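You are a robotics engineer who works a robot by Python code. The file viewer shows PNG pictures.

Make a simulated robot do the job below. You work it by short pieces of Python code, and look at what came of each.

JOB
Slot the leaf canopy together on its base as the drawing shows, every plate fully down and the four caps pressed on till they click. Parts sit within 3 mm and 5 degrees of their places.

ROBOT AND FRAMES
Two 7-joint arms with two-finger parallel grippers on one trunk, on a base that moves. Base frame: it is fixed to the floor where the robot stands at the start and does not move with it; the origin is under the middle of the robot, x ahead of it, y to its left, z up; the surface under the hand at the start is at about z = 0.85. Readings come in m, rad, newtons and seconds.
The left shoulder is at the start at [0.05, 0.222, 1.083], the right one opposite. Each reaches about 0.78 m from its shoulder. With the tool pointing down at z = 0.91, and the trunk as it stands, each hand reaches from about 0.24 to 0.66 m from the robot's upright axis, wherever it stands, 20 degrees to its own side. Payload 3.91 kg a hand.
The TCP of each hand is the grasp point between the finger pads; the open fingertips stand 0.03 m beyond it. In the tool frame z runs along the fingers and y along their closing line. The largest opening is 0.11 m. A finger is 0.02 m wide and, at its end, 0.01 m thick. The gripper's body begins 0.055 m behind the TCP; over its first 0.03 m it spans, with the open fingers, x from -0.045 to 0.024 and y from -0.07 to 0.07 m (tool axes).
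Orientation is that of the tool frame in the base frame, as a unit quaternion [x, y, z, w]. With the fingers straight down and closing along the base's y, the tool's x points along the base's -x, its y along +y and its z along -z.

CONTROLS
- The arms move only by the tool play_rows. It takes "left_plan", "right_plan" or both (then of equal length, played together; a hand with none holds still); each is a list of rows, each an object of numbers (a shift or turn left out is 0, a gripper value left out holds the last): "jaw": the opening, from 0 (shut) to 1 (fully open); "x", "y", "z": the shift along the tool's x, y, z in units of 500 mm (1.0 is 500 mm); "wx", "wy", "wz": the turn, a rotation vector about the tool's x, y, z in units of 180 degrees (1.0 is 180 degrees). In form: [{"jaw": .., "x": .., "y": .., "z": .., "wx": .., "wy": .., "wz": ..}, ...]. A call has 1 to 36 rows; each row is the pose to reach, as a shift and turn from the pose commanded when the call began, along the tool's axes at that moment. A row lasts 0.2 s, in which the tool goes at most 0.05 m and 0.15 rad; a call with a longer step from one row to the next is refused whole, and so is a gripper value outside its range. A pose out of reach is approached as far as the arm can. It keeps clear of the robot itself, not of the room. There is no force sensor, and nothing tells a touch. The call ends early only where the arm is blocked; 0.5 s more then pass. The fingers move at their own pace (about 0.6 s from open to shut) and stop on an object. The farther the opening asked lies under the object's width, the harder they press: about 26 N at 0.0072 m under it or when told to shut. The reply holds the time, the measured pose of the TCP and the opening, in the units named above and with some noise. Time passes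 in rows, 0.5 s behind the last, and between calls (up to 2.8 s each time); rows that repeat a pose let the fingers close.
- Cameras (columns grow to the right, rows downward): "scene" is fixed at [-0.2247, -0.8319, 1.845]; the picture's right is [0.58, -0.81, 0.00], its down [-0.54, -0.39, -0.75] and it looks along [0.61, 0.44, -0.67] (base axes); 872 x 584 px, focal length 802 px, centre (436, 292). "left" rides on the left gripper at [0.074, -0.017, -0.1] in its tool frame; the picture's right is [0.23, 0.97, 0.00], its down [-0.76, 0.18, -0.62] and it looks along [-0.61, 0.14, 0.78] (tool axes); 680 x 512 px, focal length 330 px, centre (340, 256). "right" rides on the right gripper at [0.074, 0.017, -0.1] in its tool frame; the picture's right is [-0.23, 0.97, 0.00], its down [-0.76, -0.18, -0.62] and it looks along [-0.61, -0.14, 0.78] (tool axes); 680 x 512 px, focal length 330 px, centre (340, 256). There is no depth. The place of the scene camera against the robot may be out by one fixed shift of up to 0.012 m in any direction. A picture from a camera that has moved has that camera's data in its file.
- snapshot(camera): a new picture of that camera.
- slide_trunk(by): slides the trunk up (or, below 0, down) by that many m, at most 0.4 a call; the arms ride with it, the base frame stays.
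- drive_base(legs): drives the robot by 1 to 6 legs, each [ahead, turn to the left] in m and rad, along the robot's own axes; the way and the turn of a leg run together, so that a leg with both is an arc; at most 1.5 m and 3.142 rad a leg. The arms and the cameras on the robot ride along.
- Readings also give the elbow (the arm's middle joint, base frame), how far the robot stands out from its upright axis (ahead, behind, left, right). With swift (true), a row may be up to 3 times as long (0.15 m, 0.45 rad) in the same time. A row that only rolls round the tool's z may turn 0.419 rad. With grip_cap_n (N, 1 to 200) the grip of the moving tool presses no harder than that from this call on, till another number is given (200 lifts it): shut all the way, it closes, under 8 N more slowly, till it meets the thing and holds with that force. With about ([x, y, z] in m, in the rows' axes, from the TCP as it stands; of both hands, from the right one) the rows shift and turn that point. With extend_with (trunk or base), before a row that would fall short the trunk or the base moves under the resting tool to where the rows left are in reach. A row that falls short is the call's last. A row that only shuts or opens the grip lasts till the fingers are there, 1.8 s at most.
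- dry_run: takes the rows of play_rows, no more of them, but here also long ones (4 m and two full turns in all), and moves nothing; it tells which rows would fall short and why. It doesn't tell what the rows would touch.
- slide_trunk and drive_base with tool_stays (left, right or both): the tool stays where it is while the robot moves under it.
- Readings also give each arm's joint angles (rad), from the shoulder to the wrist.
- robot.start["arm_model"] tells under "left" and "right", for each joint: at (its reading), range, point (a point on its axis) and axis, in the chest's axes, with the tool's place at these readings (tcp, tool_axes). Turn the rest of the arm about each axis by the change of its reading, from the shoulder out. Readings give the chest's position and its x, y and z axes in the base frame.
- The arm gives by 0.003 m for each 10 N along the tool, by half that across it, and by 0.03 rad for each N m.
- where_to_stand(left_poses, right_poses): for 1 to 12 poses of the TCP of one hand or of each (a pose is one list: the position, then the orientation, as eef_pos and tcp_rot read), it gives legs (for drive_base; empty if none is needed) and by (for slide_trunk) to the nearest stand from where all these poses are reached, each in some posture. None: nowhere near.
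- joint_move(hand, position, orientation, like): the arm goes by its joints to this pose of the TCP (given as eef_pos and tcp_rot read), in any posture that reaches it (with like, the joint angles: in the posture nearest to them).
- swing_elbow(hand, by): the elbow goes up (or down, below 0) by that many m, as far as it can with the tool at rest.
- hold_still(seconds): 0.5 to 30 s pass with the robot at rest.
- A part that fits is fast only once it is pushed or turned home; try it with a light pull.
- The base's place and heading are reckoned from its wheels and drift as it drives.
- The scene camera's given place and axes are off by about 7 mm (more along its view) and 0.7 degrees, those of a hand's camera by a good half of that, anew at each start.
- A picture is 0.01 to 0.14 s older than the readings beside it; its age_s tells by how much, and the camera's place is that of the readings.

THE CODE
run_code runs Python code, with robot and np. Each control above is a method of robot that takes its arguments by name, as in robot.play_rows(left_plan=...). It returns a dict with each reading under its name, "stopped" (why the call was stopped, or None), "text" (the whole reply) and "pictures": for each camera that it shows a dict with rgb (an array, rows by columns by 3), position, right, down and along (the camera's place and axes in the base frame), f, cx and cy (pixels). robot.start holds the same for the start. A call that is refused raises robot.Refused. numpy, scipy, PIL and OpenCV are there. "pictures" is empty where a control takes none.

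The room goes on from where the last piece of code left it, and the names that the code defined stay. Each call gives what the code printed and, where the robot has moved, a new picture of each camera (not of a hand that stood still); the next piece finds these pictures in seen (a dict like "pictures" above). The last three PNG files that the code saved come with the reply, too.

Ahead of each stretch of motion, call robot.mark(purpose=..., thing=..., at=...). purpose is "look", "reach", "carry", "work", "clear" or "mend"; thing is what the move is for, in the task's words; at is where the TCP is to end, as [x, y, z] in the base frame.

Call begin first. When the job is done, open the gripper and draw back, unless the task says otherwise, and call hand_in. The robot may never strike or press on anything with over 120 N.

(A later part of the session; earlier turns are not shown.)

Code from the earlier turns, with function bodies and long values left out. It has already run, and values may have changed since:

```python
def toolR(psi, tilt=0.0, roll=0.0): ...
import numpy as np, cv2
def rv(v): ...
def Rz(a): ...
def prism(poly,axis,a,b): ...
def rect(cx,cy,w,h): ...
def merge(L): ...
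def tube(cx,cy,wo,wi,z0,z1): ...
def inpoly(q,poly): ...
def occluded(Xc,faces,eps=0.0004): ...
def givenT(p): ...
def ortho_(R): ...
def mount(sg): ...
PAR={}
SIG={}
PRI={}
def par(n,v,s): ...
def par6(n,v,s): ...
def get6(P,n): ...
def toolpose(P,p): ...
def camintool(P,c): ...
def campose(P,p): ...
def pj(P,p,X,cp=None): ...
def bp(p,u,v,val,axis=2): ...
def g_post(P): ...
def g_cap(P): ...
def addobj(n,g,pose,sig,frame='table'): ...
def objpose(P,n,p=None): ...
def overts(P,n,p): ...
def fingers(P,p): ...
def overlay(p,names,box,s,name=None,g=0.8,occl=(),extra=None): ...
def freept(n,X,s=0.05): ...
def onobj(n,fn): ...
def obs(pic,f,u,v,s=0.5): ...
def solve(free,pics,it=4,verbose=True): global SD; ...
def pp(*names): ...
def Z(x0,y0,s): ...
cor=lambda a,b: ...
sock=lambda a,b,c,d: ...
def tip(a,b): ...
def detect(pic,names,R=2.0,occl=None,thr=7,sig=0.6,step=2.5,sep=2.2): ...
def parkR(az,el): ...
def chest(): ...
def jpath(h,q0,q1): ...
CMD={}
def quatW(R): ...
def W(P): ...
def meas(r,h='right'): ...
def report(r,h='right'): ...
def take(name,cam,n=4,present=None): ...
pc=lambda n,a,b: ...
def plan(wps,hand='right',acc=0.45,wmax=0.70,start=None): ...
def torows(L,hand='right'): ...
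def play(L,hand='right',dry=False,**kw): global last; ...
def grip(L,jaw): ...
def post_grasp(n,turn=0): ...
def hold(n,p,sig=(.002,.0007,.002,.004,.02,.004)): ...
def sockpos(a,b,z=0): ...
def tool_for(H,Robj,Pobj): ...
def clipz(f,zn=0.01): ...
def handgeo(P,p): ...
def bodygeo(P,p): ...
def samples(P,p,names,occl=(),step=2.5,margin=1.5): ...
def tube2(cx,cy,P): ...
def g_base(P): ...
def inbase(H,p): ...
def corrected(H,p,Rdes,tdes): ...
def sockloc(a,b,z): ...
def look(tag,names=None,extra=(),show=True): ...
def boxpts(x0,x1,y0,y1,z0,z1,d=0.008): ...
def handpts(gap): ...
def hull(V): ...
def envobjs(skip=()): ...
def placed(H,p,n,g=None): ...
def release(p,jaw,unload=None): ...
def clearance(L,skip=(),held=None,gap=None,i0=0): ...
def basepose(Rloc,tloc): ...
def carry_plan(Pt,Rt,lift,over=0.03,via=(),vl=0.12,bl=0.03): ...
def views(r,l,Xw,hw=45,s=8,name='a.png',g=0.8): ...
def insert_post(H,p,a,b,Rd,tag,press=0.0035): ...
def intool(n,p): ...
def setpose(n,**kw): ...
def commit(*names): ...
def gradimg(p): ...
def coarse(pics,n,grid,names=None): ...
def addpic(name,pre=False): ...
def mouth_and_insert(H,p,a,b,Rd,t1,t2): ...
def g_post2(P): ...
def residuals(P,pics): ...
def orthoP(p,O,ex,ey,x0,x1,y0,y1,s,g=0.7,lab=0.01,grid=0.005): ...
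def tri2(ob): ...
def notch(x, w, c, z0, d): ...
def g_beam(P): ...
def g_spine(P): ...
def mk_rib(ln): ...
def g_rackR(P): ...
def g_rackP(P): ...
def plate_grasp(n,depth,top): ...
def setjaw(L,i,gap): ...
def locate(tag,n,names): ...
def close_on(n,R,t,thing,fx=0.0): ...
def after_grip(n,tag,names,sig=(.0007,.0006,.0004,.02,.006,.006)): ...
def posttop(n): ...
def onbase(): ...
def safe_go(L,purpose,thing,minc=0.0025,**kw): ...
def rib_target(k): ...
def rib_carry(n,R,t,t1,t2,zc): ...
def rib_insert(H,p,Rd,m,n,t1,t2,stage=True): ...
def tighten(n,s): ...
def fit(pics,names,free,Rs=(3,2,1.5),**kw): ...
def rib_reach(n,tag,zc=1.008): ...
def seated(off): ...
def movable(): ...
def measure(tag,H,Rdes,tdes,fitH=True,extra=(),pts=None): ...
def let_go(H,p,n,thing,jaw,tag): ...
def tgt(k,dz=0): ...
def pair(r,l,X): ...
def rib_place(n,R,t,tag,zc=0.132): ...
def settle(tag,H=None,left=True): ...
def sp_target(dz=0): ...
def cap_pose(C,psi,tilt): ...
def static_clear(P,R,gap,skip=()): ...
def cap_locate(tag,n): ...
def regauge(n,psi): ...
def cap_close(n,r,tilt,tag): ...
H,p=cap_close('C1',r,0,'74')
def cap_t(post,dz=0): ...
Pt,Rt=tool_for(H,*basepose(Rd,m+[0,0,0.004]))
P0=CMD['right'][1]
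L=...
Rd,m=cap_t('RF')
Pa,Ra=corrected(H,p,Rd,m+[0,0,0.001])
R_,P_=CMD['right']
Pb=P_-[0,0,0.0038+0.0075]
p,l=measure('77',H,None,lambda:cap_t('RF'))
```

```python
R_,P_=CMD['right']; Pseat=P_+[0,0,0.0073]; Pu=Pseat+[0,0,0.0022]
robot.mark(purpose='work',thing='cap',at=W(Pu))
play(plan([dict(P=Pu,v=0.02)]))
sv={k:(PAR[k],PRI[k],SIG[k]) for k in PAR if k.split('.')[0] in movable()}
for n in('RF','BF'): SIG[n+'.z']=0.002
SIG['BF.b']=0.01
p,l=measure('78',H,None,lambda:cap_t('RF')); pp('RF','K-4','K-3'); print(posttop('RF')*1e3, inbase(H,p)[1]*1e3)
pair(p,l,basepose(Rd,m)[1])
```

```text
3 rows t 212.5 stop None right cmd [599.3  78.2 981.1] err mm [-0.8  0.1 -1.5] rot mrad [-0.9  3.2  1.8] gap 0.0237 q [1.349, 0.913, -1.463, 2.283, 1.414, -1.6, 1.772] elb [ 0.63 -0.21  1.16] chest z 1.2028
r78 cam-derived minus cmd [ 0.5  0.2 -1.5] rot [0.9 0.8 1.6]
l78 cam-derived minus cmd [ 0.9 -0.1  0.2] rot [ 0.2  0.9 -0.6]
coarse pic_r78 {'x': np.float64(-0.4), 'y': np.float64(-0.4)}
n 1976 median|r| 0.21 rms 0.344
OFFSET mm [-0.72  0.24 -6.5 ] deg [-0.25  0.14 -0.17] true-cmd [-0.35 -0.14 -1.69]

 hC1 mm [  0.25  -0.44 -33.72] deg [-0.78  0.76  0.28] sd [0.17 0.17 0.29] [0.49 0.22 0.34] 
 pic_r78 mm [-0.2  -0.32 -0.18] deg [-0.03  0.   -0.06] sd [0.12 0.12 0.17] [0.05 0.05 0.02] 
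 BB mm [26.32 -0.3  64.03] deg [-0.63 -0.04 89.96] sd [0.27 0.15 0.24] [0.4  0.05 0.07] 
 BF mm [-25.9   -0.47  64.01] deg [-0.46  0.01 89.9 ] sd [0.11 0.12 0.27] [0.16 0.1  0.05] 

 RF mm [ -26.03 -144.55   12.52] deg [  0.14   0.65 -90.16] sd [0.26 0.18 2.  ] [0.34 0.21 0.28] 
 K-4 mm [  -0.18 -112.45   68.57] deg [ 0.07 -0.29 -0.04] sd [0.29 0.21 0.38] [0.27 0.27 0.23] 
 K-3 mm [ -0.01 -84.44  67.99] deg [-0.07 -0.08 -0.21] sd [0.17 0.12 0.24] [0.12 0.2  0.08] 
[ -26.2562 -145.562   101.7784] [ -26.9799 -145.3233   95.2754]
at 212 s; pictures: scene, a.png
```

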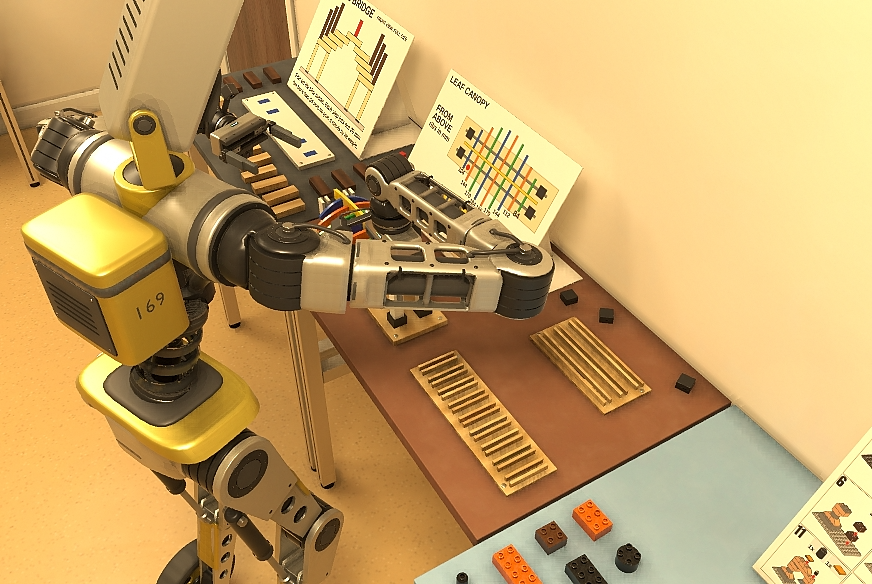

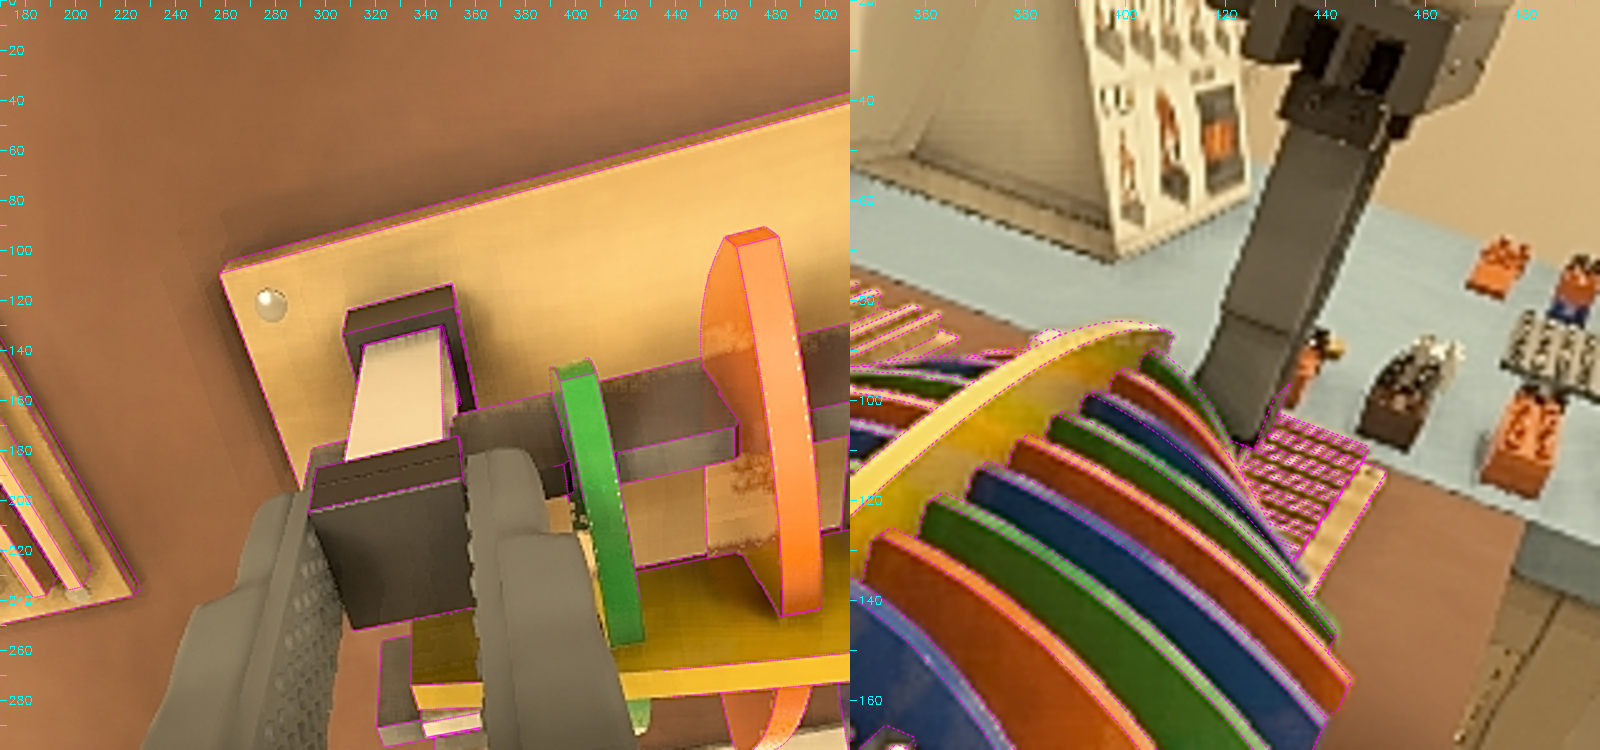

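```python
Pu=Pseat+[0,0,0.0042]
robot.mark(purpose='work',thing='cap',at=W(Pu))
play(plan([dict(P=Pu,v=0.01)]))
p2,l2=measure('79',H,None,lambda:cap_t('RF')); pp('RF','K-4','K-3'); print(posttop('RF')*1e3, inbase(H,p2)[1]*1e3)
pair(p2,l2,basepose(Rd,m)[1])
```

```text
1 rows t 213.0 stop None right cmd [599.3  78.2 983.1] err mm [-0.9 -0.3 -0.3] rot mrad [-0.9  3.2  1.8] gap 0.0237 q [1.356, 0.913, -1.457, 2.283, 1.422, -1.606, 1.772] elb [ 0.64 -0.21  1.16] chest z 1.2029
r79 cam-derived minus cmd [ 1.1 -0.2 -1.2] rot [2.2 1.5 1.5]
l79 cam-derived minus cmd [ 0.9 -0.   0. ] rot [ 0.4  1.1 -0.4]
coarse pic_r79 {'x': np.float64(-0.4), 'y': np.float64(-1.2)}
n 1985 median|r| 0.237 rms 0.403
OFFSET mm [-0.66  0.22 -4.1 ] deg [-0.16  0.04 -0.19] true-cmd [-0.35 -0.52 -1.38]

 hC1 mm [  0.24  -0.43 -33.7 ] deg [-0.77  0.75  0.27] sd [0.17 0.17 0.29] [0.49 0.22 0.34] 
 pic_r79 mm [-0.43 -0.28 -0.64] deg [-0.02 -0.13 -0.03] sd [0.11 0.12 0.16] [0.05 0.05 0.02] 
 BB mm [26.02 -0.38 63.96] deg [-0.62 -0.05 89.82] sd [0.27 0.15 0.24] [0.41 0.05 0.07] 
 BF mm [-25.85  -0.79  65.07] deg [-0.36  0.52 89.91] sd [0.11 0.13 0.26] [0.15 0.1  0.05] 

 RF mm [ -26.04 -144.66   12.45] deg [  0.15   0.77 -90.12] sd [0.26 0.18 1.99] [0.34 0.2  0.28] 
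 K-4 mm [  -0.04 -112.47   68.55] deg [ 0.07 -0.3   0.01] sd [0.36 0.23 0.38] [0.28 0.28 0.23] 
 K-3 mm [  0.91 -84.57  68.46] deg [-0.32  0.61 -0.62] sd [0.19 0.13 0.25] [0.13 0.23 0.09] 
[ -26.2775 -145.8646  101.7094] [ -26.9397 -145.6408   97.6048]
at 213 s; pictures: scene, right, a.png
```

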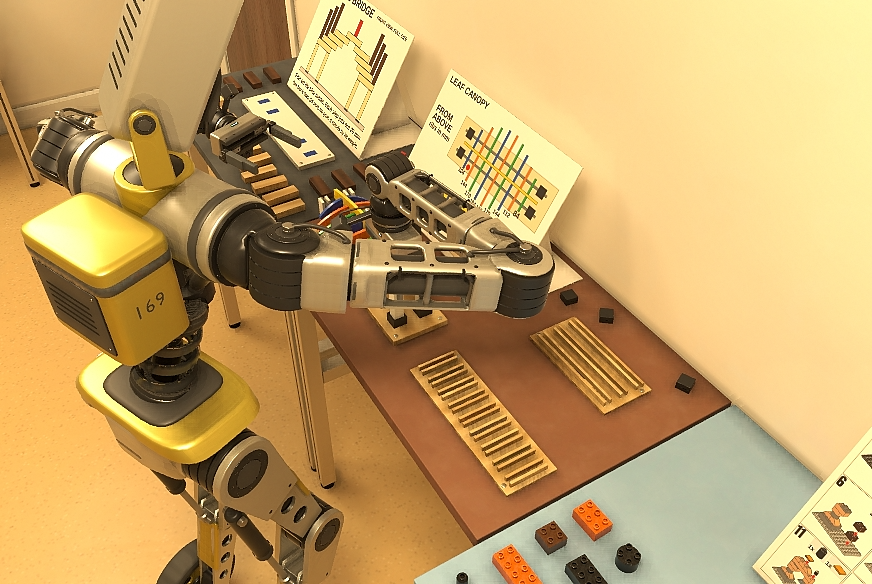

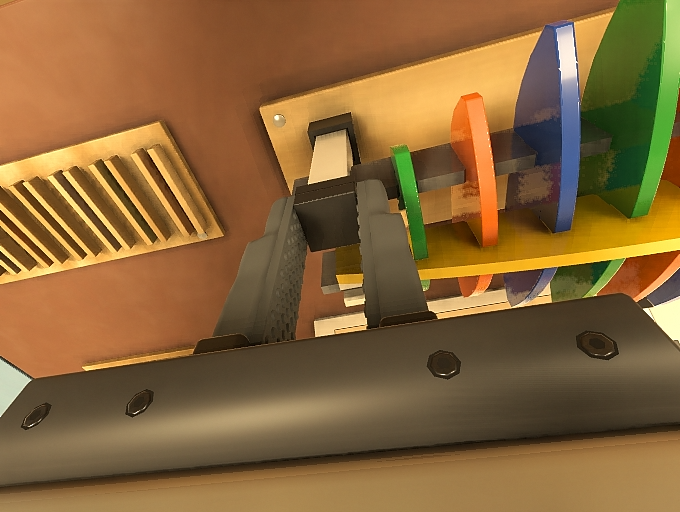

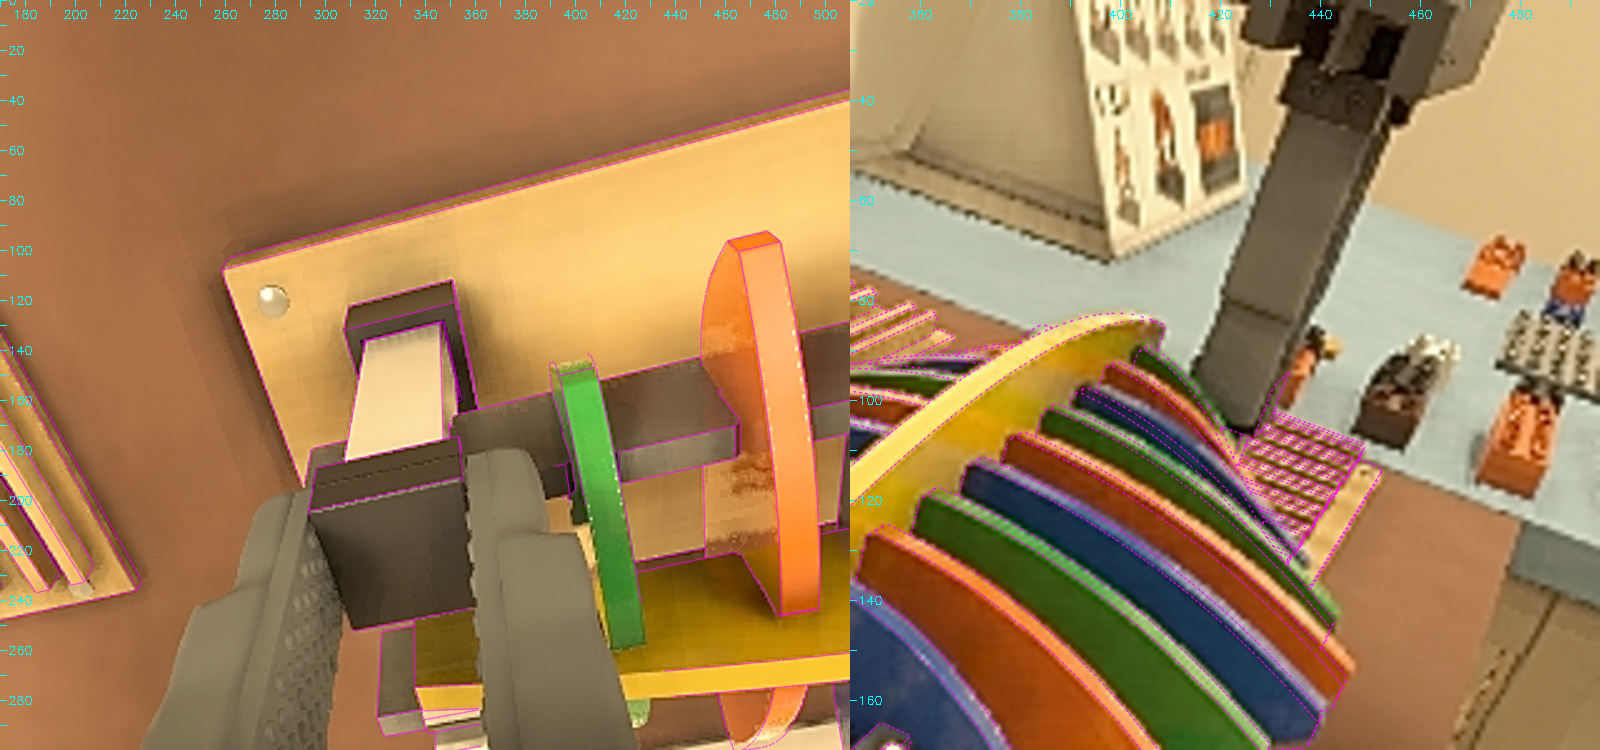

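```python
for k,(a,b,c) in sv.items(): PAR[k],PRI[k],SIG[k]=a,b,c
Pb=Pseat-[0,0,0.0035]
robot.mark(purpose='work',thing='cap',at=W(Pseat))
play(plan([dict(P=Pb,v=0.014)]))
p,l=measure('80',H,None,lambda:cap_t('RF')); pp('RF',*[x for x in movable() if x[0] in 'KS']); print(posttop('RF')*1e3, inbase(H,p)[1]*1e3)
pair(p,l,basepose(Rd,m)[1])
```

```text
3 rows t 213.8 stop None right cmd [599.3  78.2 975.4] err mm [-0.1  0.1  3.4] rot mrad [1.1 3.6 1.9] gap 0.0237 q [1.346, 0.913, -1.463, 2.278, 1.412, -1.597, 1.765] elb [ 0.63 -0.21  1.16] chest z 1.2032
r80 cam-derived minus cmd [1.6 0.4 4.2] rot [1.8 2.3 2.1]
l80 cam-derived minus cmd [-0.9 -0.8  1.7] rot [-0.6  1.7 -0.6]
coarse pic_r80 {'x': np.float64(-0.8), 'y': np.float64(-0.4)}
n 1982 median|r| 0.212 rms 0.389
OFFSET mm [-0.61  0.21 -6.92] deg [-0.2   0.25 -0.18] true-cmd [ 0.04 -0.11  3.67]

 hC1 mm [  0.24  -0.43 -33.7 ] deg [-0.77  0.75  0.27] sd [0.17 0.17 0.29] [0.49 0.22 0.34] 
 pic_r80 mm [-0.73 -0.35 -0.16] deg [-0.04  0.04 -0.07] sd [0.12 0.12 0.16] [0.05 0.05 0.02] 
 BB mm [26.41 -0.25 64.01] deg [-0.6  -0.04 89.95] sd [0.27 0.15 0.24] [0.4  0.05 0.07] 
 BF mm [-25.78  -0.45  63.91] deg [-0.59 -0.05 89.93] sd [0.1  0.12 0.2 ] [0.15 0.05 0.04] 

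 RF mm [ -25.99 -144.55   12.6 ] deg [  0.05   0.6  -90.14] sd [0.26 0.18 0.2 ] [0.34 0.21 0.28] 
 K-4 mm [  -0.17 -112.49   68.56] deg [ 0.19 -0.29 -0.07] sd [0.28 0.21 0.38] [0.26 0.27 0.22] 
 K-3 mm [  0.33 -84.39  67.86] deg [-0.04 -0.44 -0.1 ] sd [0.17 0.12 0.23] [0.12 0.19 0.08] 
 K-2 mm [  0.63 -55.97  67.59] deg [ 0.19 -1.02 -0.26] sd [0.14 0.13 0.23] [0.1  0.2  0.11] 
 K-1 mm [  0.22 -28.06  68.06] deg [ 0.49 -0.59 -0.14] sd [0.21 0.16 0.25] [0.15 0.2  0.15] 
 K0 mm [ 0.18  0.07 68.08] deg [ 0.63 -0.09 -0.13] sd [0.44 0.37 0.34] [0.58 0.27 0.34] 
 K1 mm [ 0.04 28.26 68.22] deg [ 0.12 -0.09  0.07] sd [0.38 0.38 0.36] [0.67 0.25 0.32] 
 K2 mm [-0.11 56.46 68.5 ] deg [-0.7  -0.15  0.02] sd [0.29 0.37 0.26] [0.58 0.2  0.3 ] 
 K3 mm [ 0.04 84.5  68.47] deg [-0.66 -0.1  -0.04] sd [0.29 0.36 0.25] [0.58 0.21 0.28] 
 K4 mm [  0.23 111.69  68.28] deg [-1.02  0.   -0.11] sd [0.25 0.35 0.23] [0.53 0.23 0.31] 
 SPN mm [ 0.54 -0.07 92.15] deg [-0.73 -0.03 89.94] sd [0.12 0.12 0.18] [0.19 0.07 0.06] 
[ -26.0626 -145.4744  101.8632] [ -26.6735 -145.2611   94.948 ]
at 214 s; pictures: scene, right, a.png
```

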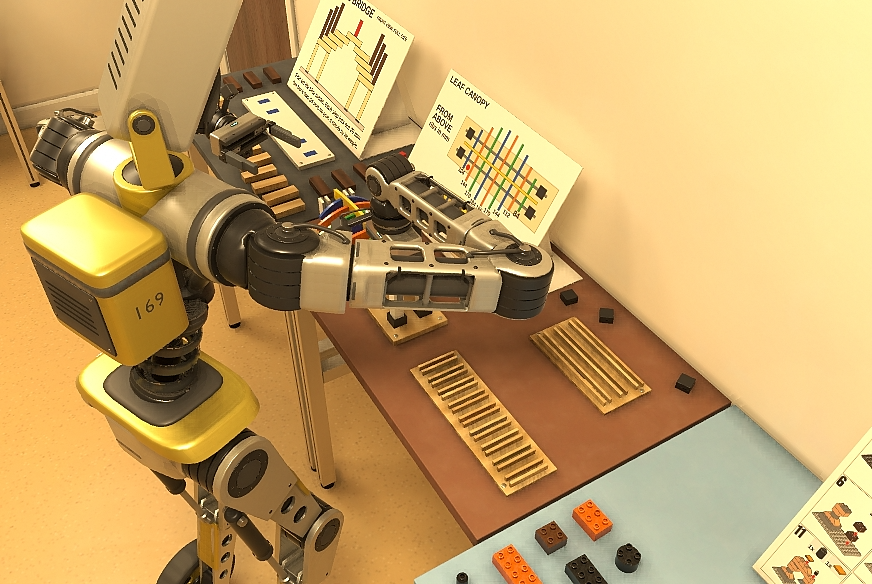

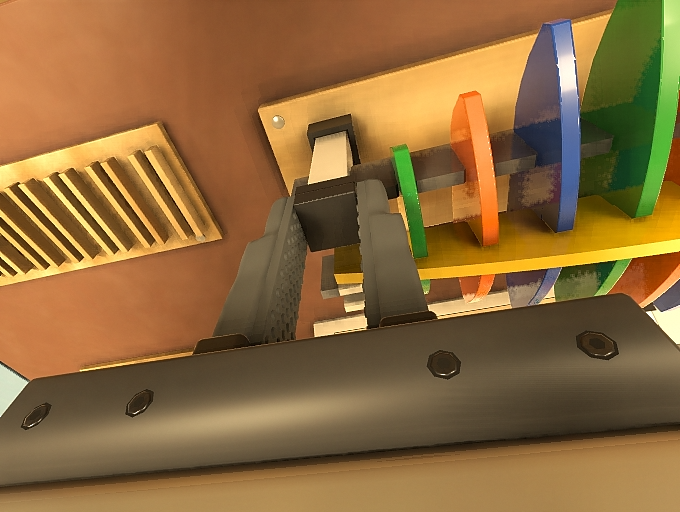

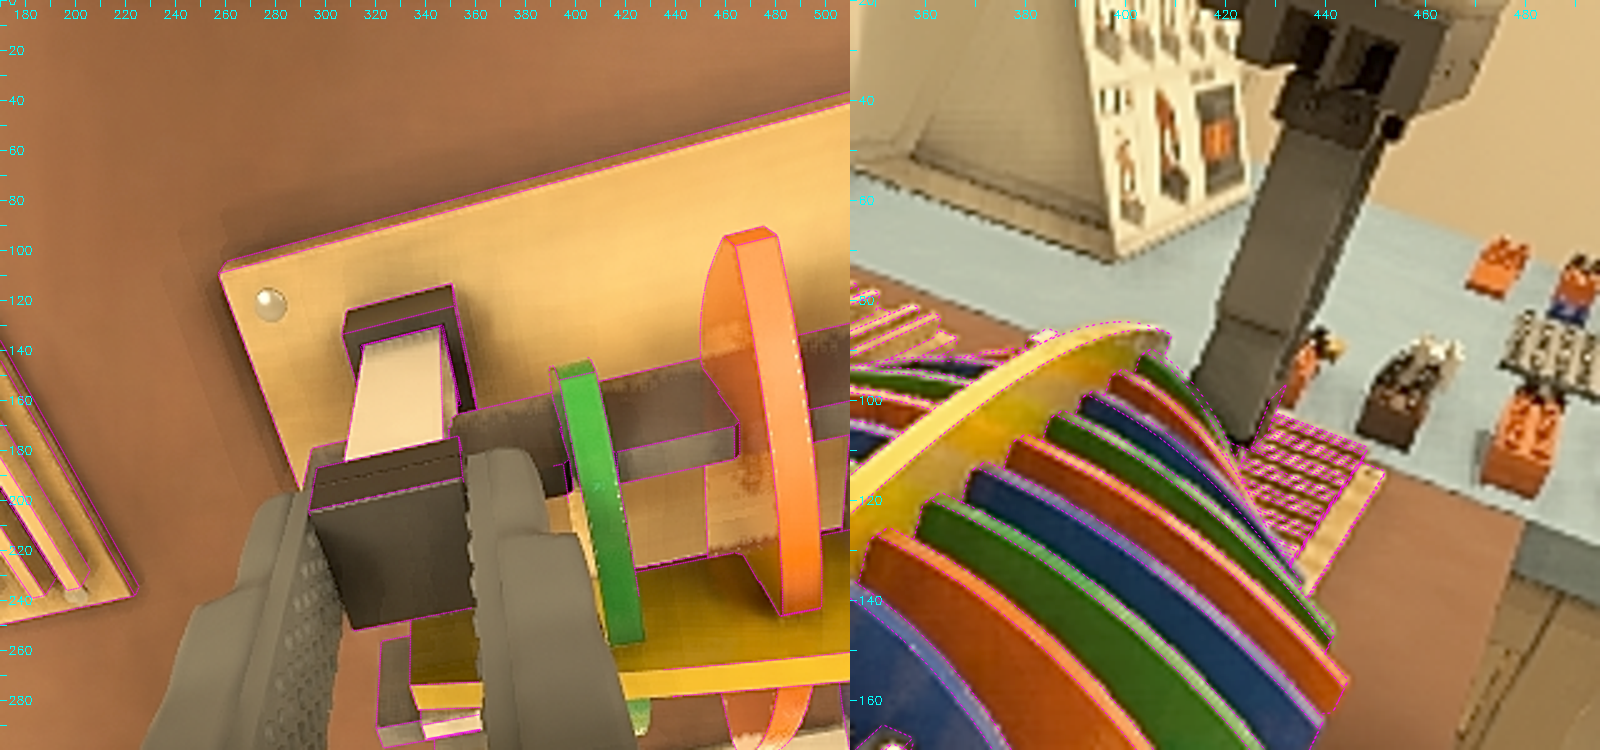

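```python
def cap_letgo(H,p,n):
    placed(H,p,n); tighten(n,(.0006,.0006,.0004,.01,.01,.01)); L0,st=release(p,0.029)
    robot.mark(purpose='clear',thing='cap',at=W(st[1])); play(L0)
cap_letgo(H,p,'cRF')
psi=regauge('C2',80); Pg,Rg=cap_pose(objpose(PAR,'C2')[1],psi,22); P0=CMD['right'][1]; print(Pg)
L=plan([dict(P=P0+[0,0,0.036],v=0.10,b=0.016),dict(P=[0.70,-0.03,1.01],R=toolR(35,8),b=0.05),dict(P=[0.87,-0.085,0.955],R=toolR(psi-4,21),b=0.04),dict(P=Pg+[-0.002,-0.012,0.032],R=Rg,b=0.016),dict(P=Pg,v=0.06)])
L=setjaw(L,4,0.035)
safe_go(L,'reach','cap',i0=1,minc=0.0015)
r=cap_locate('81','C2')
```

```text
2 rows t 214.5 stop None right cmd [599.3  78.2 978.6] err mm [ 0.8 -0.9 -0.5] rot mrad [0.6 5.5 1.9] gap 0.0287 q [1.344, 0.915, -1.463, 2.276, 1.41, -1.599, 1.765] elb [ 0.63 -0.21  1.16] chest z 1.2023
[ 0.9076 -0.0259  0.8844]
clear: fing-cRF 2@1, fing-table 2@18, fing-K-4 2@1, fing-RF 4@1, fing-C2 5@17, fing-BF 8@1, body-wall 11@18, fing-SPN 12@2, body-easel 14@18, fing-easel 15@18, fing-C3 23@15
18 rows; dry: every row is in reach
18 rows t 218.5 stop None right cmd [907.6 -25.9 884.4] err mm [-1.1 -3.   1.6] rot mrad [ 1.3 -0.5 -4.7] gap 0.035 q [1.201, 0.859, -1.395, 0.892, 1.798, -1.134, -1.08] elb [ 0.63 -0.2   1.13] chest z 1.2024
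r81 cam-derived minus cmd [-1.2 -2.8  2.9] rot [ 2.4 -1.6 -2.1]
coarse C2 {'x': np.float64(0.0), 'y': np.float64(-0.5), 'c': np.float64(0.0)}
n 141 median|r| 0.158 rms 0.476
n 813 median|r| 0.4 rms 0.564
in hand [ -4.55  -0.39 -37.07] [ 0.47 22.34  1.55] true-cmd [-0.98 -2.52  2.07]

 C2 mm [908.76 -18.71   0.03] deg [-0.    0.01 81.95] sd [0.07 0.13 0.09] [0.06 0.06 0.29] 
 pic_r81 mm [ 0.18  0.37 -0.21] deg [ 0.17 -0.12  0.06] sd [0.03 0.04 0.06] [0.05 0.05 0.03]
at 219 s; pictures: scene, right, b.png
```

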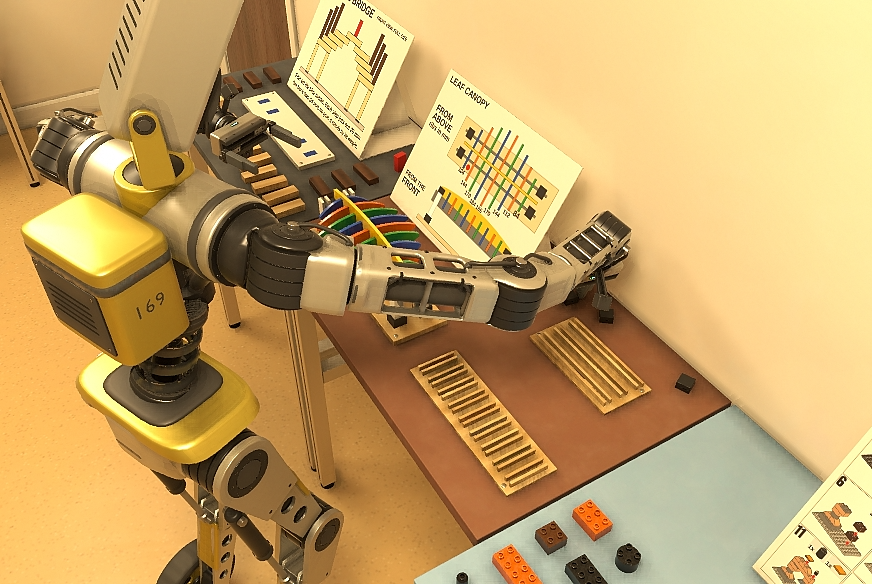

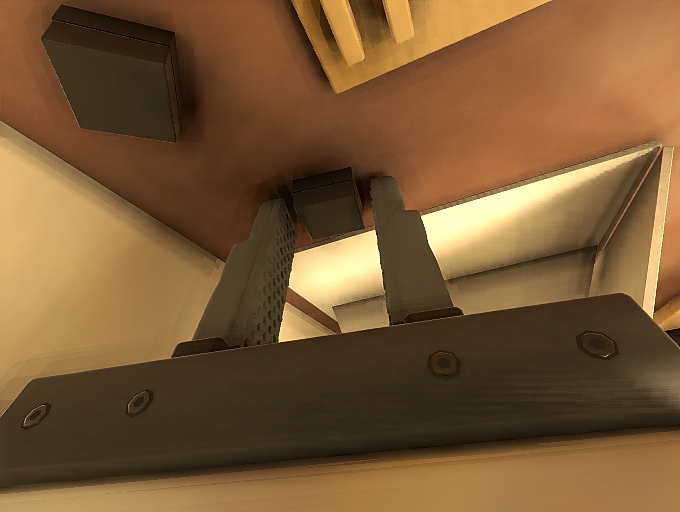

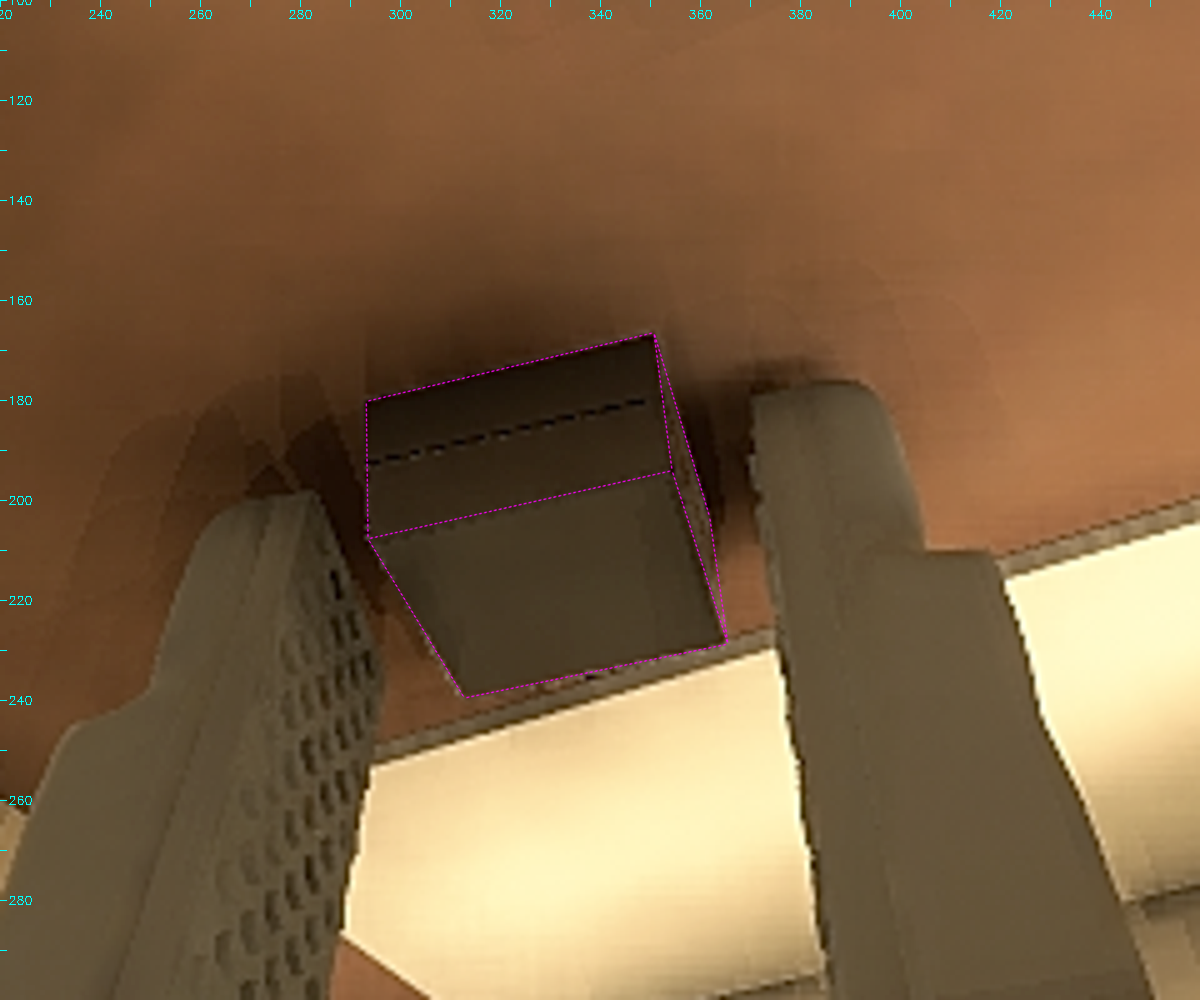

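```python
H,p=cap_close('C2',r,22,'82')
```

```text
shift [ 0.71  2.39 -1.74]
2 rows t 219.2 stop None right cmd [908.3 -23.5 882.6] err mm [-1.7 -1.7  0.2] rot mrad [ 1.3 -0.5 -4.7] gap 0.0239 q [1.197, 0.846, -1.393, 0.88, 1.796, -1.129, -1.082] elb [ 0.63 -0.19  1.13] chest z 1.2024
r82 cam-derived minus cmd [-1.7 -1.5  0.7] rot [ 2.4 -1.3 -5.1]
coarse pic_r82 {'x': np.float64(1.2), 'y': np.float64(-0.4)}
n 519 median|r| 0.421 rms 0.824

 hC2 mm [ -6.21  -0.06 -33.04] deg [ 0.85 22.3   1.81] sd [0. 0. 0.] [0. 0. 0.] 
coarse hC2 {'x': np.float64(1.2), 'y': np.float64(0.4)}
n 644 median|r| 0.375 rms 0.777

 hC2 mm [ -5.21   0.15 -33.01] deg [ 0.71 22.43  1.32] sd [0.17 0.12 0.29] [0.4  0.29 0.28]
at 219 s; pictures: scene, right, b.png
```

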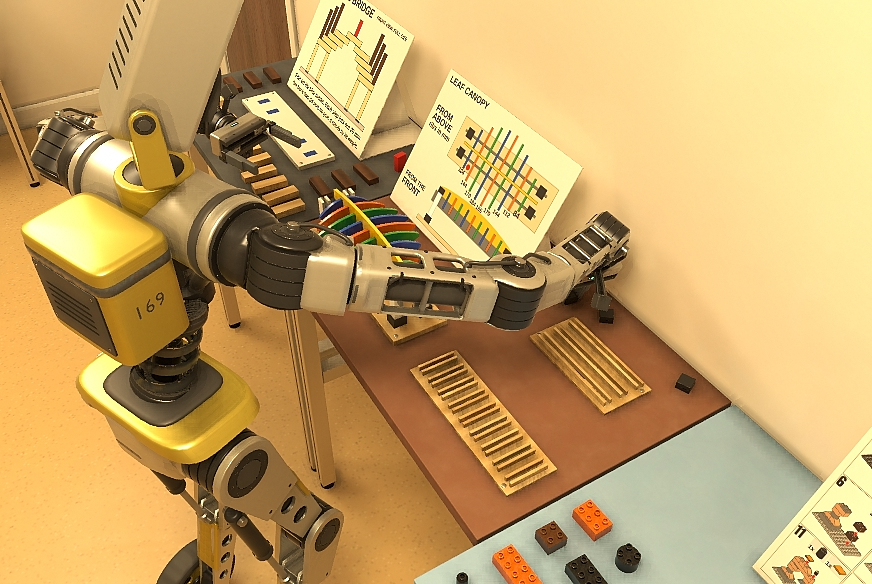

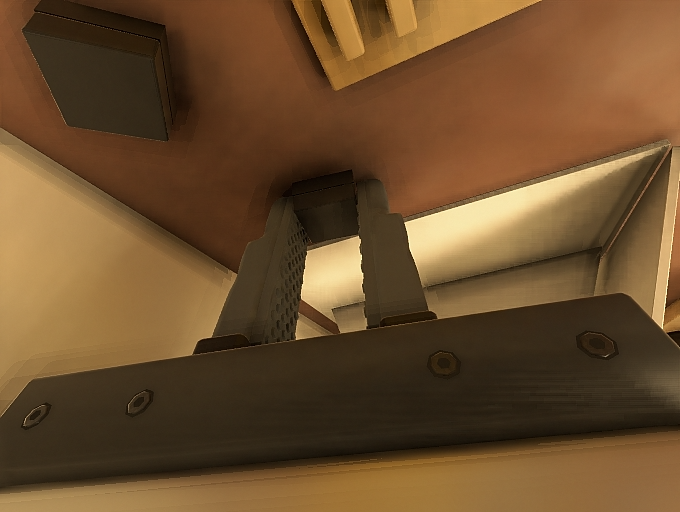

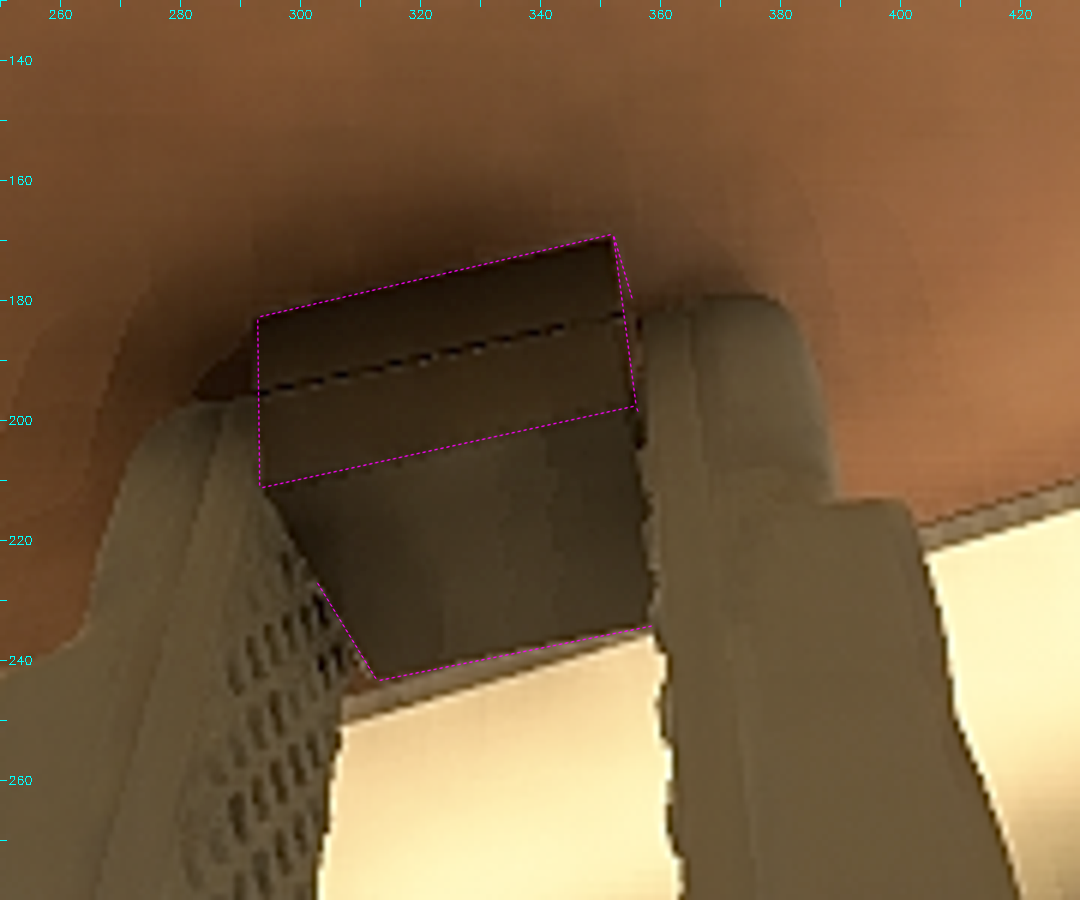

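```python
def flush(H):
    for k,v,s in(('a',-0.003,0.008),('c',0.003,0.008)): PRI[H+'.'+k]=v; SIG[H+'.'+k]=s; PAR[H+'.'+k]=v
    PRI[H+'.y']=-0.0003
flush(H); fit(['r82'],[H],[H],Rs=(2,1.5),step=1.2); pp(H)
for k in 'xzb': PRI[H+'.'+k]=PAR[H+'.'+k]
PAR[H+'.c']=0.008; PAR[H+'.a']=0.0
Rd,m=cap_t('RB'); Pt,Rt=tool_for(H,*basepose(Rd,m+[0,0,0.004])); P0=CMD['right'][1]; print(Pt)
L=plan([dict(P=P0+[-0.002,-0.010,0.030],v=0.10,b=0.016),dict(P=[0.865,-0.085,0.955],R=toolR(76,22),b=0.04),dict(P=[0.70,-0.02,Pt[2]+0.032],R=toolR(22,22),b=0.05),dict(P=Pt+[0,0,0.03],R=Rt,b=0.02),dict(P=Pt,v=0.05)])
safe_go(L,'carry','cap',held=H,i0=2,minc=0.002)
p,l=measure('83',H,None,lambda:cap_t('RB')); commit(H); pp('RF','RB','cRF'); print(posttop('RF')*1e3,posttop('RB')*1e3)
pair(p,l,basepose(Rd,m)[1])
```

```text
n 655 median|r| 0.377 rms 0.785

 hC2 mm [ -5.15  -0.03 -33.13] deg [-0.2  22.48  0.66] sd [0.17 0.11 0.28] [0.35 0.28 0.26] 
[0.6445 0.0794 0.9886]
clear: fing-K-4 4@18, part-RB 4@18, fing-RB 5@18, fing-SPN 9@18, part-SPN 10@18, part-BB 11@18, body-wall 12@2, fing-BB 12@18, part-table 16@2, part-K-4 16@18, fing-table 17@2, body-easel 18@2, fing-easel 19@2, part-easel 22@2, fing-cRF 24@18
18 rows; dry: every row is in reach
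18 rows t 223.1 stop None right cmd [644.5  79.4 988.6] err mm [-1.2 -1.7 -1.2] rot mrad [ 4.7 -5.2  3. ] gap 0.0239 q [1.309, 0.888, -1.461, 2.356, 1.004, -1.721, 1.824] elb [ 0.63 -0.2   1.15] chest z 1.2021
r83 cam-derived minus cmd [ 0.  -1.3 -0.9] rot [ 2.3 -5.1  3.2]
l83 cam-derived minus cmd [ 0.9 -1.4 -0.6] rot [-0.9  2.1  1.6]
coarse pic_r83 {'x': np.float64(0.4), 'y': np.float64(0.0)}
n 1875 median|r| 0.187 rms 0.401
OFFSET mm [-0.68 -1.62  3.51] deg [ 0.64 -0.3  -0.49] true-cmd [-0.37 -1.49 -0.85]

 hC2 mm [ -5.43  -0.29 -32.65] deg [ 0.19 22.44 -0.26] sd [0.2  0.14 0.33] [0.39 0.24 0.36] 
 pic_r83 mm [0.23 0.02 0.21] deg [ 0.06  0.03 -0.05] sd [0.17 0.12 0.14] [0.04 0.05 0.04] 
 BB mm [26.37 -0.4  63.94] deg [-0.75 -0.04 89.94] sd [0.26 0.16 0.24] [0.41 0.05 0.07] 
 BF mm [-25.91  -0.5   63.86] deg [-0.5  -0.04 89.94] sd [0.13 0.11 0.16] [0.2  0.05 0.04] 

 RF mm [ -25.99 -144.48   12.6 ] deg [  0.04   0.28 -90.18] sd [0.27 0.26 0.2 ] [0.3  0.24 0.28] 
 RB mm [  25.84 -144.43   12.38] deg [ 0.01  0.17 90.03] sd [0.3  0.22 0.2 ] [0.46 0.41 0.29] 
 cRF mm [ -26.62 -144.68   95.38] deg [-0.37  0.67 -0.26] sd [0.16 0.11 0.16] [0.19 0.13 0.13] 
[ -26.0552 -144.9236  101.8671] [  25.8615 -144.1613  101.6531]
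at 223 s; pictures: scene, right, a.png
```

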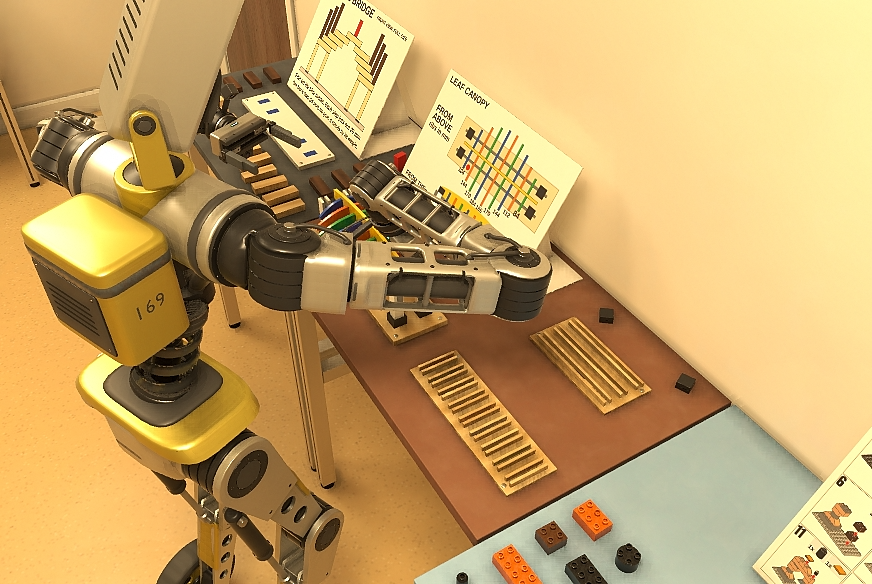

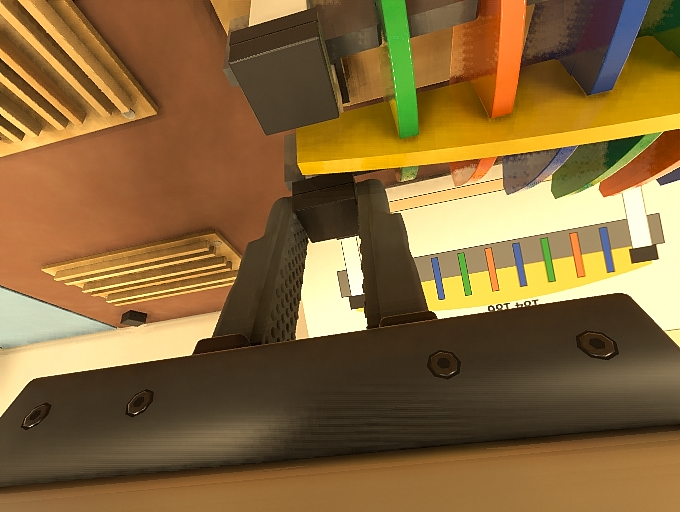

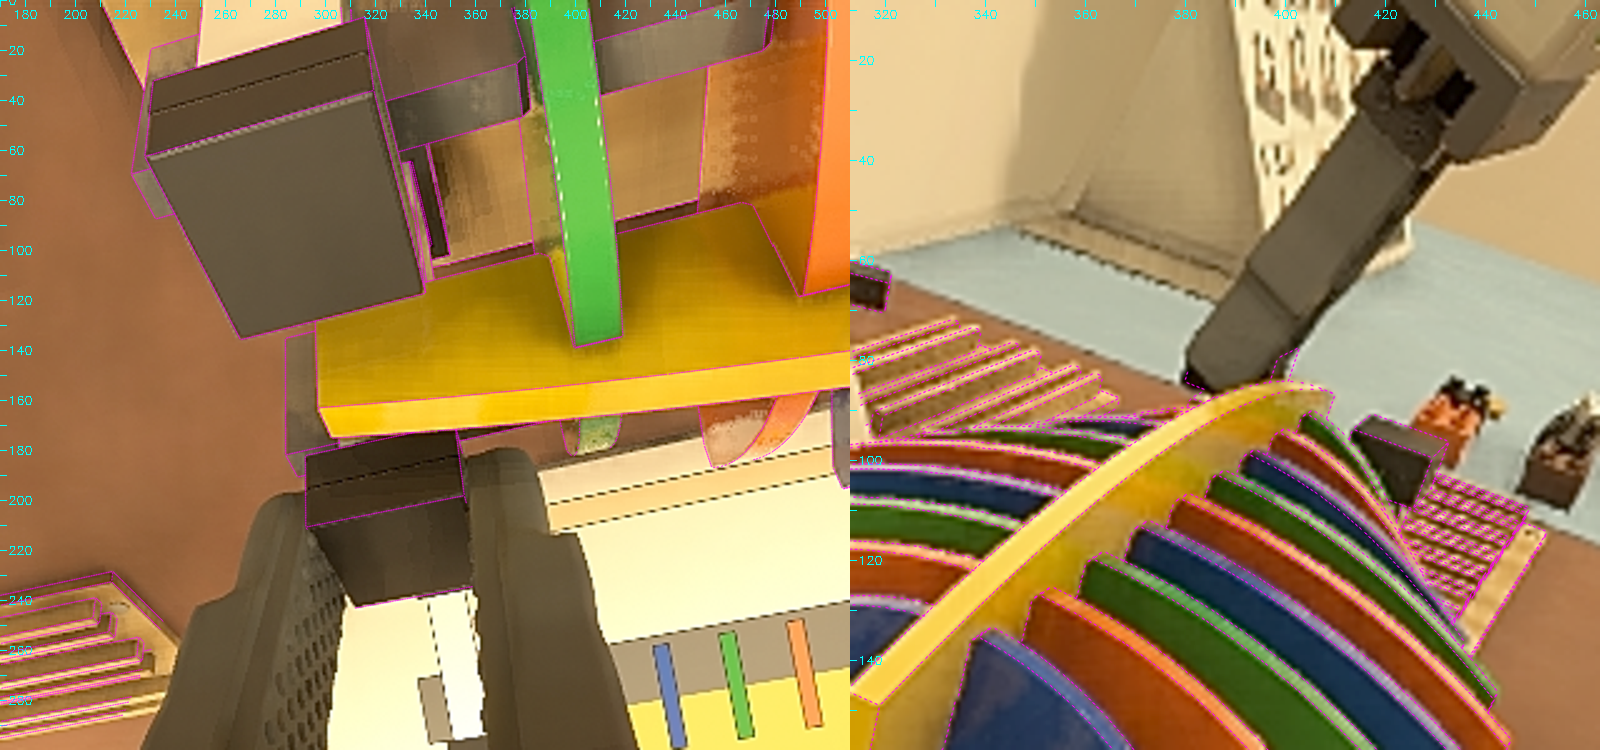

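```python
setpose(H,x=-0.0053,z=-0.0329,y=-0.00025,a=0.0,c=0.0); tighten(H,(.0002,.0002,.0002,.005,.004,.005))
fit(['r83'],[H],[H],Rs=(1.5,),step=1.2); commit(H); pp(H)
Rd,m=cap_t('RB'); m=m+[0,-0.00015,0]; print((inbase(H,p)[1]-m)*1e3)
Pa,Ra=corrected(H,p,Rd,m+[0,0,0.001])
robot.mark(purpose='carry',thing='cap',at=W(Pa-[0,0,0.008]))
play(plan([dict(P=Pa,R=Ra,v=0.010),dict(P=Pa-[0,0,0.0042],v=0.012)]))
p,l=measure('84',H,None,lambda:cap_t('RB')); pp('RB'); print(posttop('RB')*1e3)
pair(p,l,basepose(Rd,m)[1])
```

```text
n 1349 median|r| 0.185 rms 0.463

 hC2 mm [ -5.38  -0.3  -32.67] deg [ 0.26 22.28 -0.33] sd [0.09 0.08 0.15] [0.24 0.16 0.22] 
[-0.6268 -1.4715  3.5115]
4 rows t 224.1 stop None right cmd [645.3  81.2 982. ] err mm [ 0.9 -0.   3.9] rot mrad [-0.2 -4.1  0.8] gap 0.0239 q [1.309, 0.871, -1.466, 2.332, 1.007, -1.724, 1.806] elb [ 0.64 -0.2   1.15] chest z 1.2022
r84 cam-derived minus cmd [-0.6 -0.3  4.6] rot [ 0.7 -5.2  2.5]
l84 cam-derived minus cmd [ 0.5 -1.5 -0.4] rot [-1.1  1.8  1.4]
coarse pic_r84 {'x': np.float64(-0.4), 'y': np.float64(0.0)}
n 1931 median|r| 0.192 rms 0.347
OFFSET mm [0.89 1.09 0.6 ] deg [-0.39 -0.04  0.1 ] true-cmd [ 0.66 -0.01  3.17]

 hC2 mm [ -5.6   -0.29 -32.81] deg [ 0.08 22.27 -0.12] sd [0.11 0.1  0.16] [0.26 0.18 0.25] 
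 pic_r84 mm [ 0.48  0.17 -1.1 ] deg [ 0.02  0.01 -0.04] sd [0.17 0.12 0.14] [0.04 0.05 0.04] 
 BB mm [26.47 -0.28 63.91] deg [-0.72 -0.03 89.96] sd [0.26 0.16 0.24] [0.4  0.05 0.07] 
 BF mm [-25.9   -0.48  63.86] deg [-0.43 -0.03 89.94] sd [0.13 0.11 0.16] [0.19 0.05 0.04] 

 RB mm [  25.84 -144.42   12.38] deg [ 0.02  0.27 90.05] sd [0.3  0.21 0.2 ] [0.46 0.31 0.28] 
[  25.8776 -143.9957  101.6525]
at 224 s; pictures: scene, right, a.png
```

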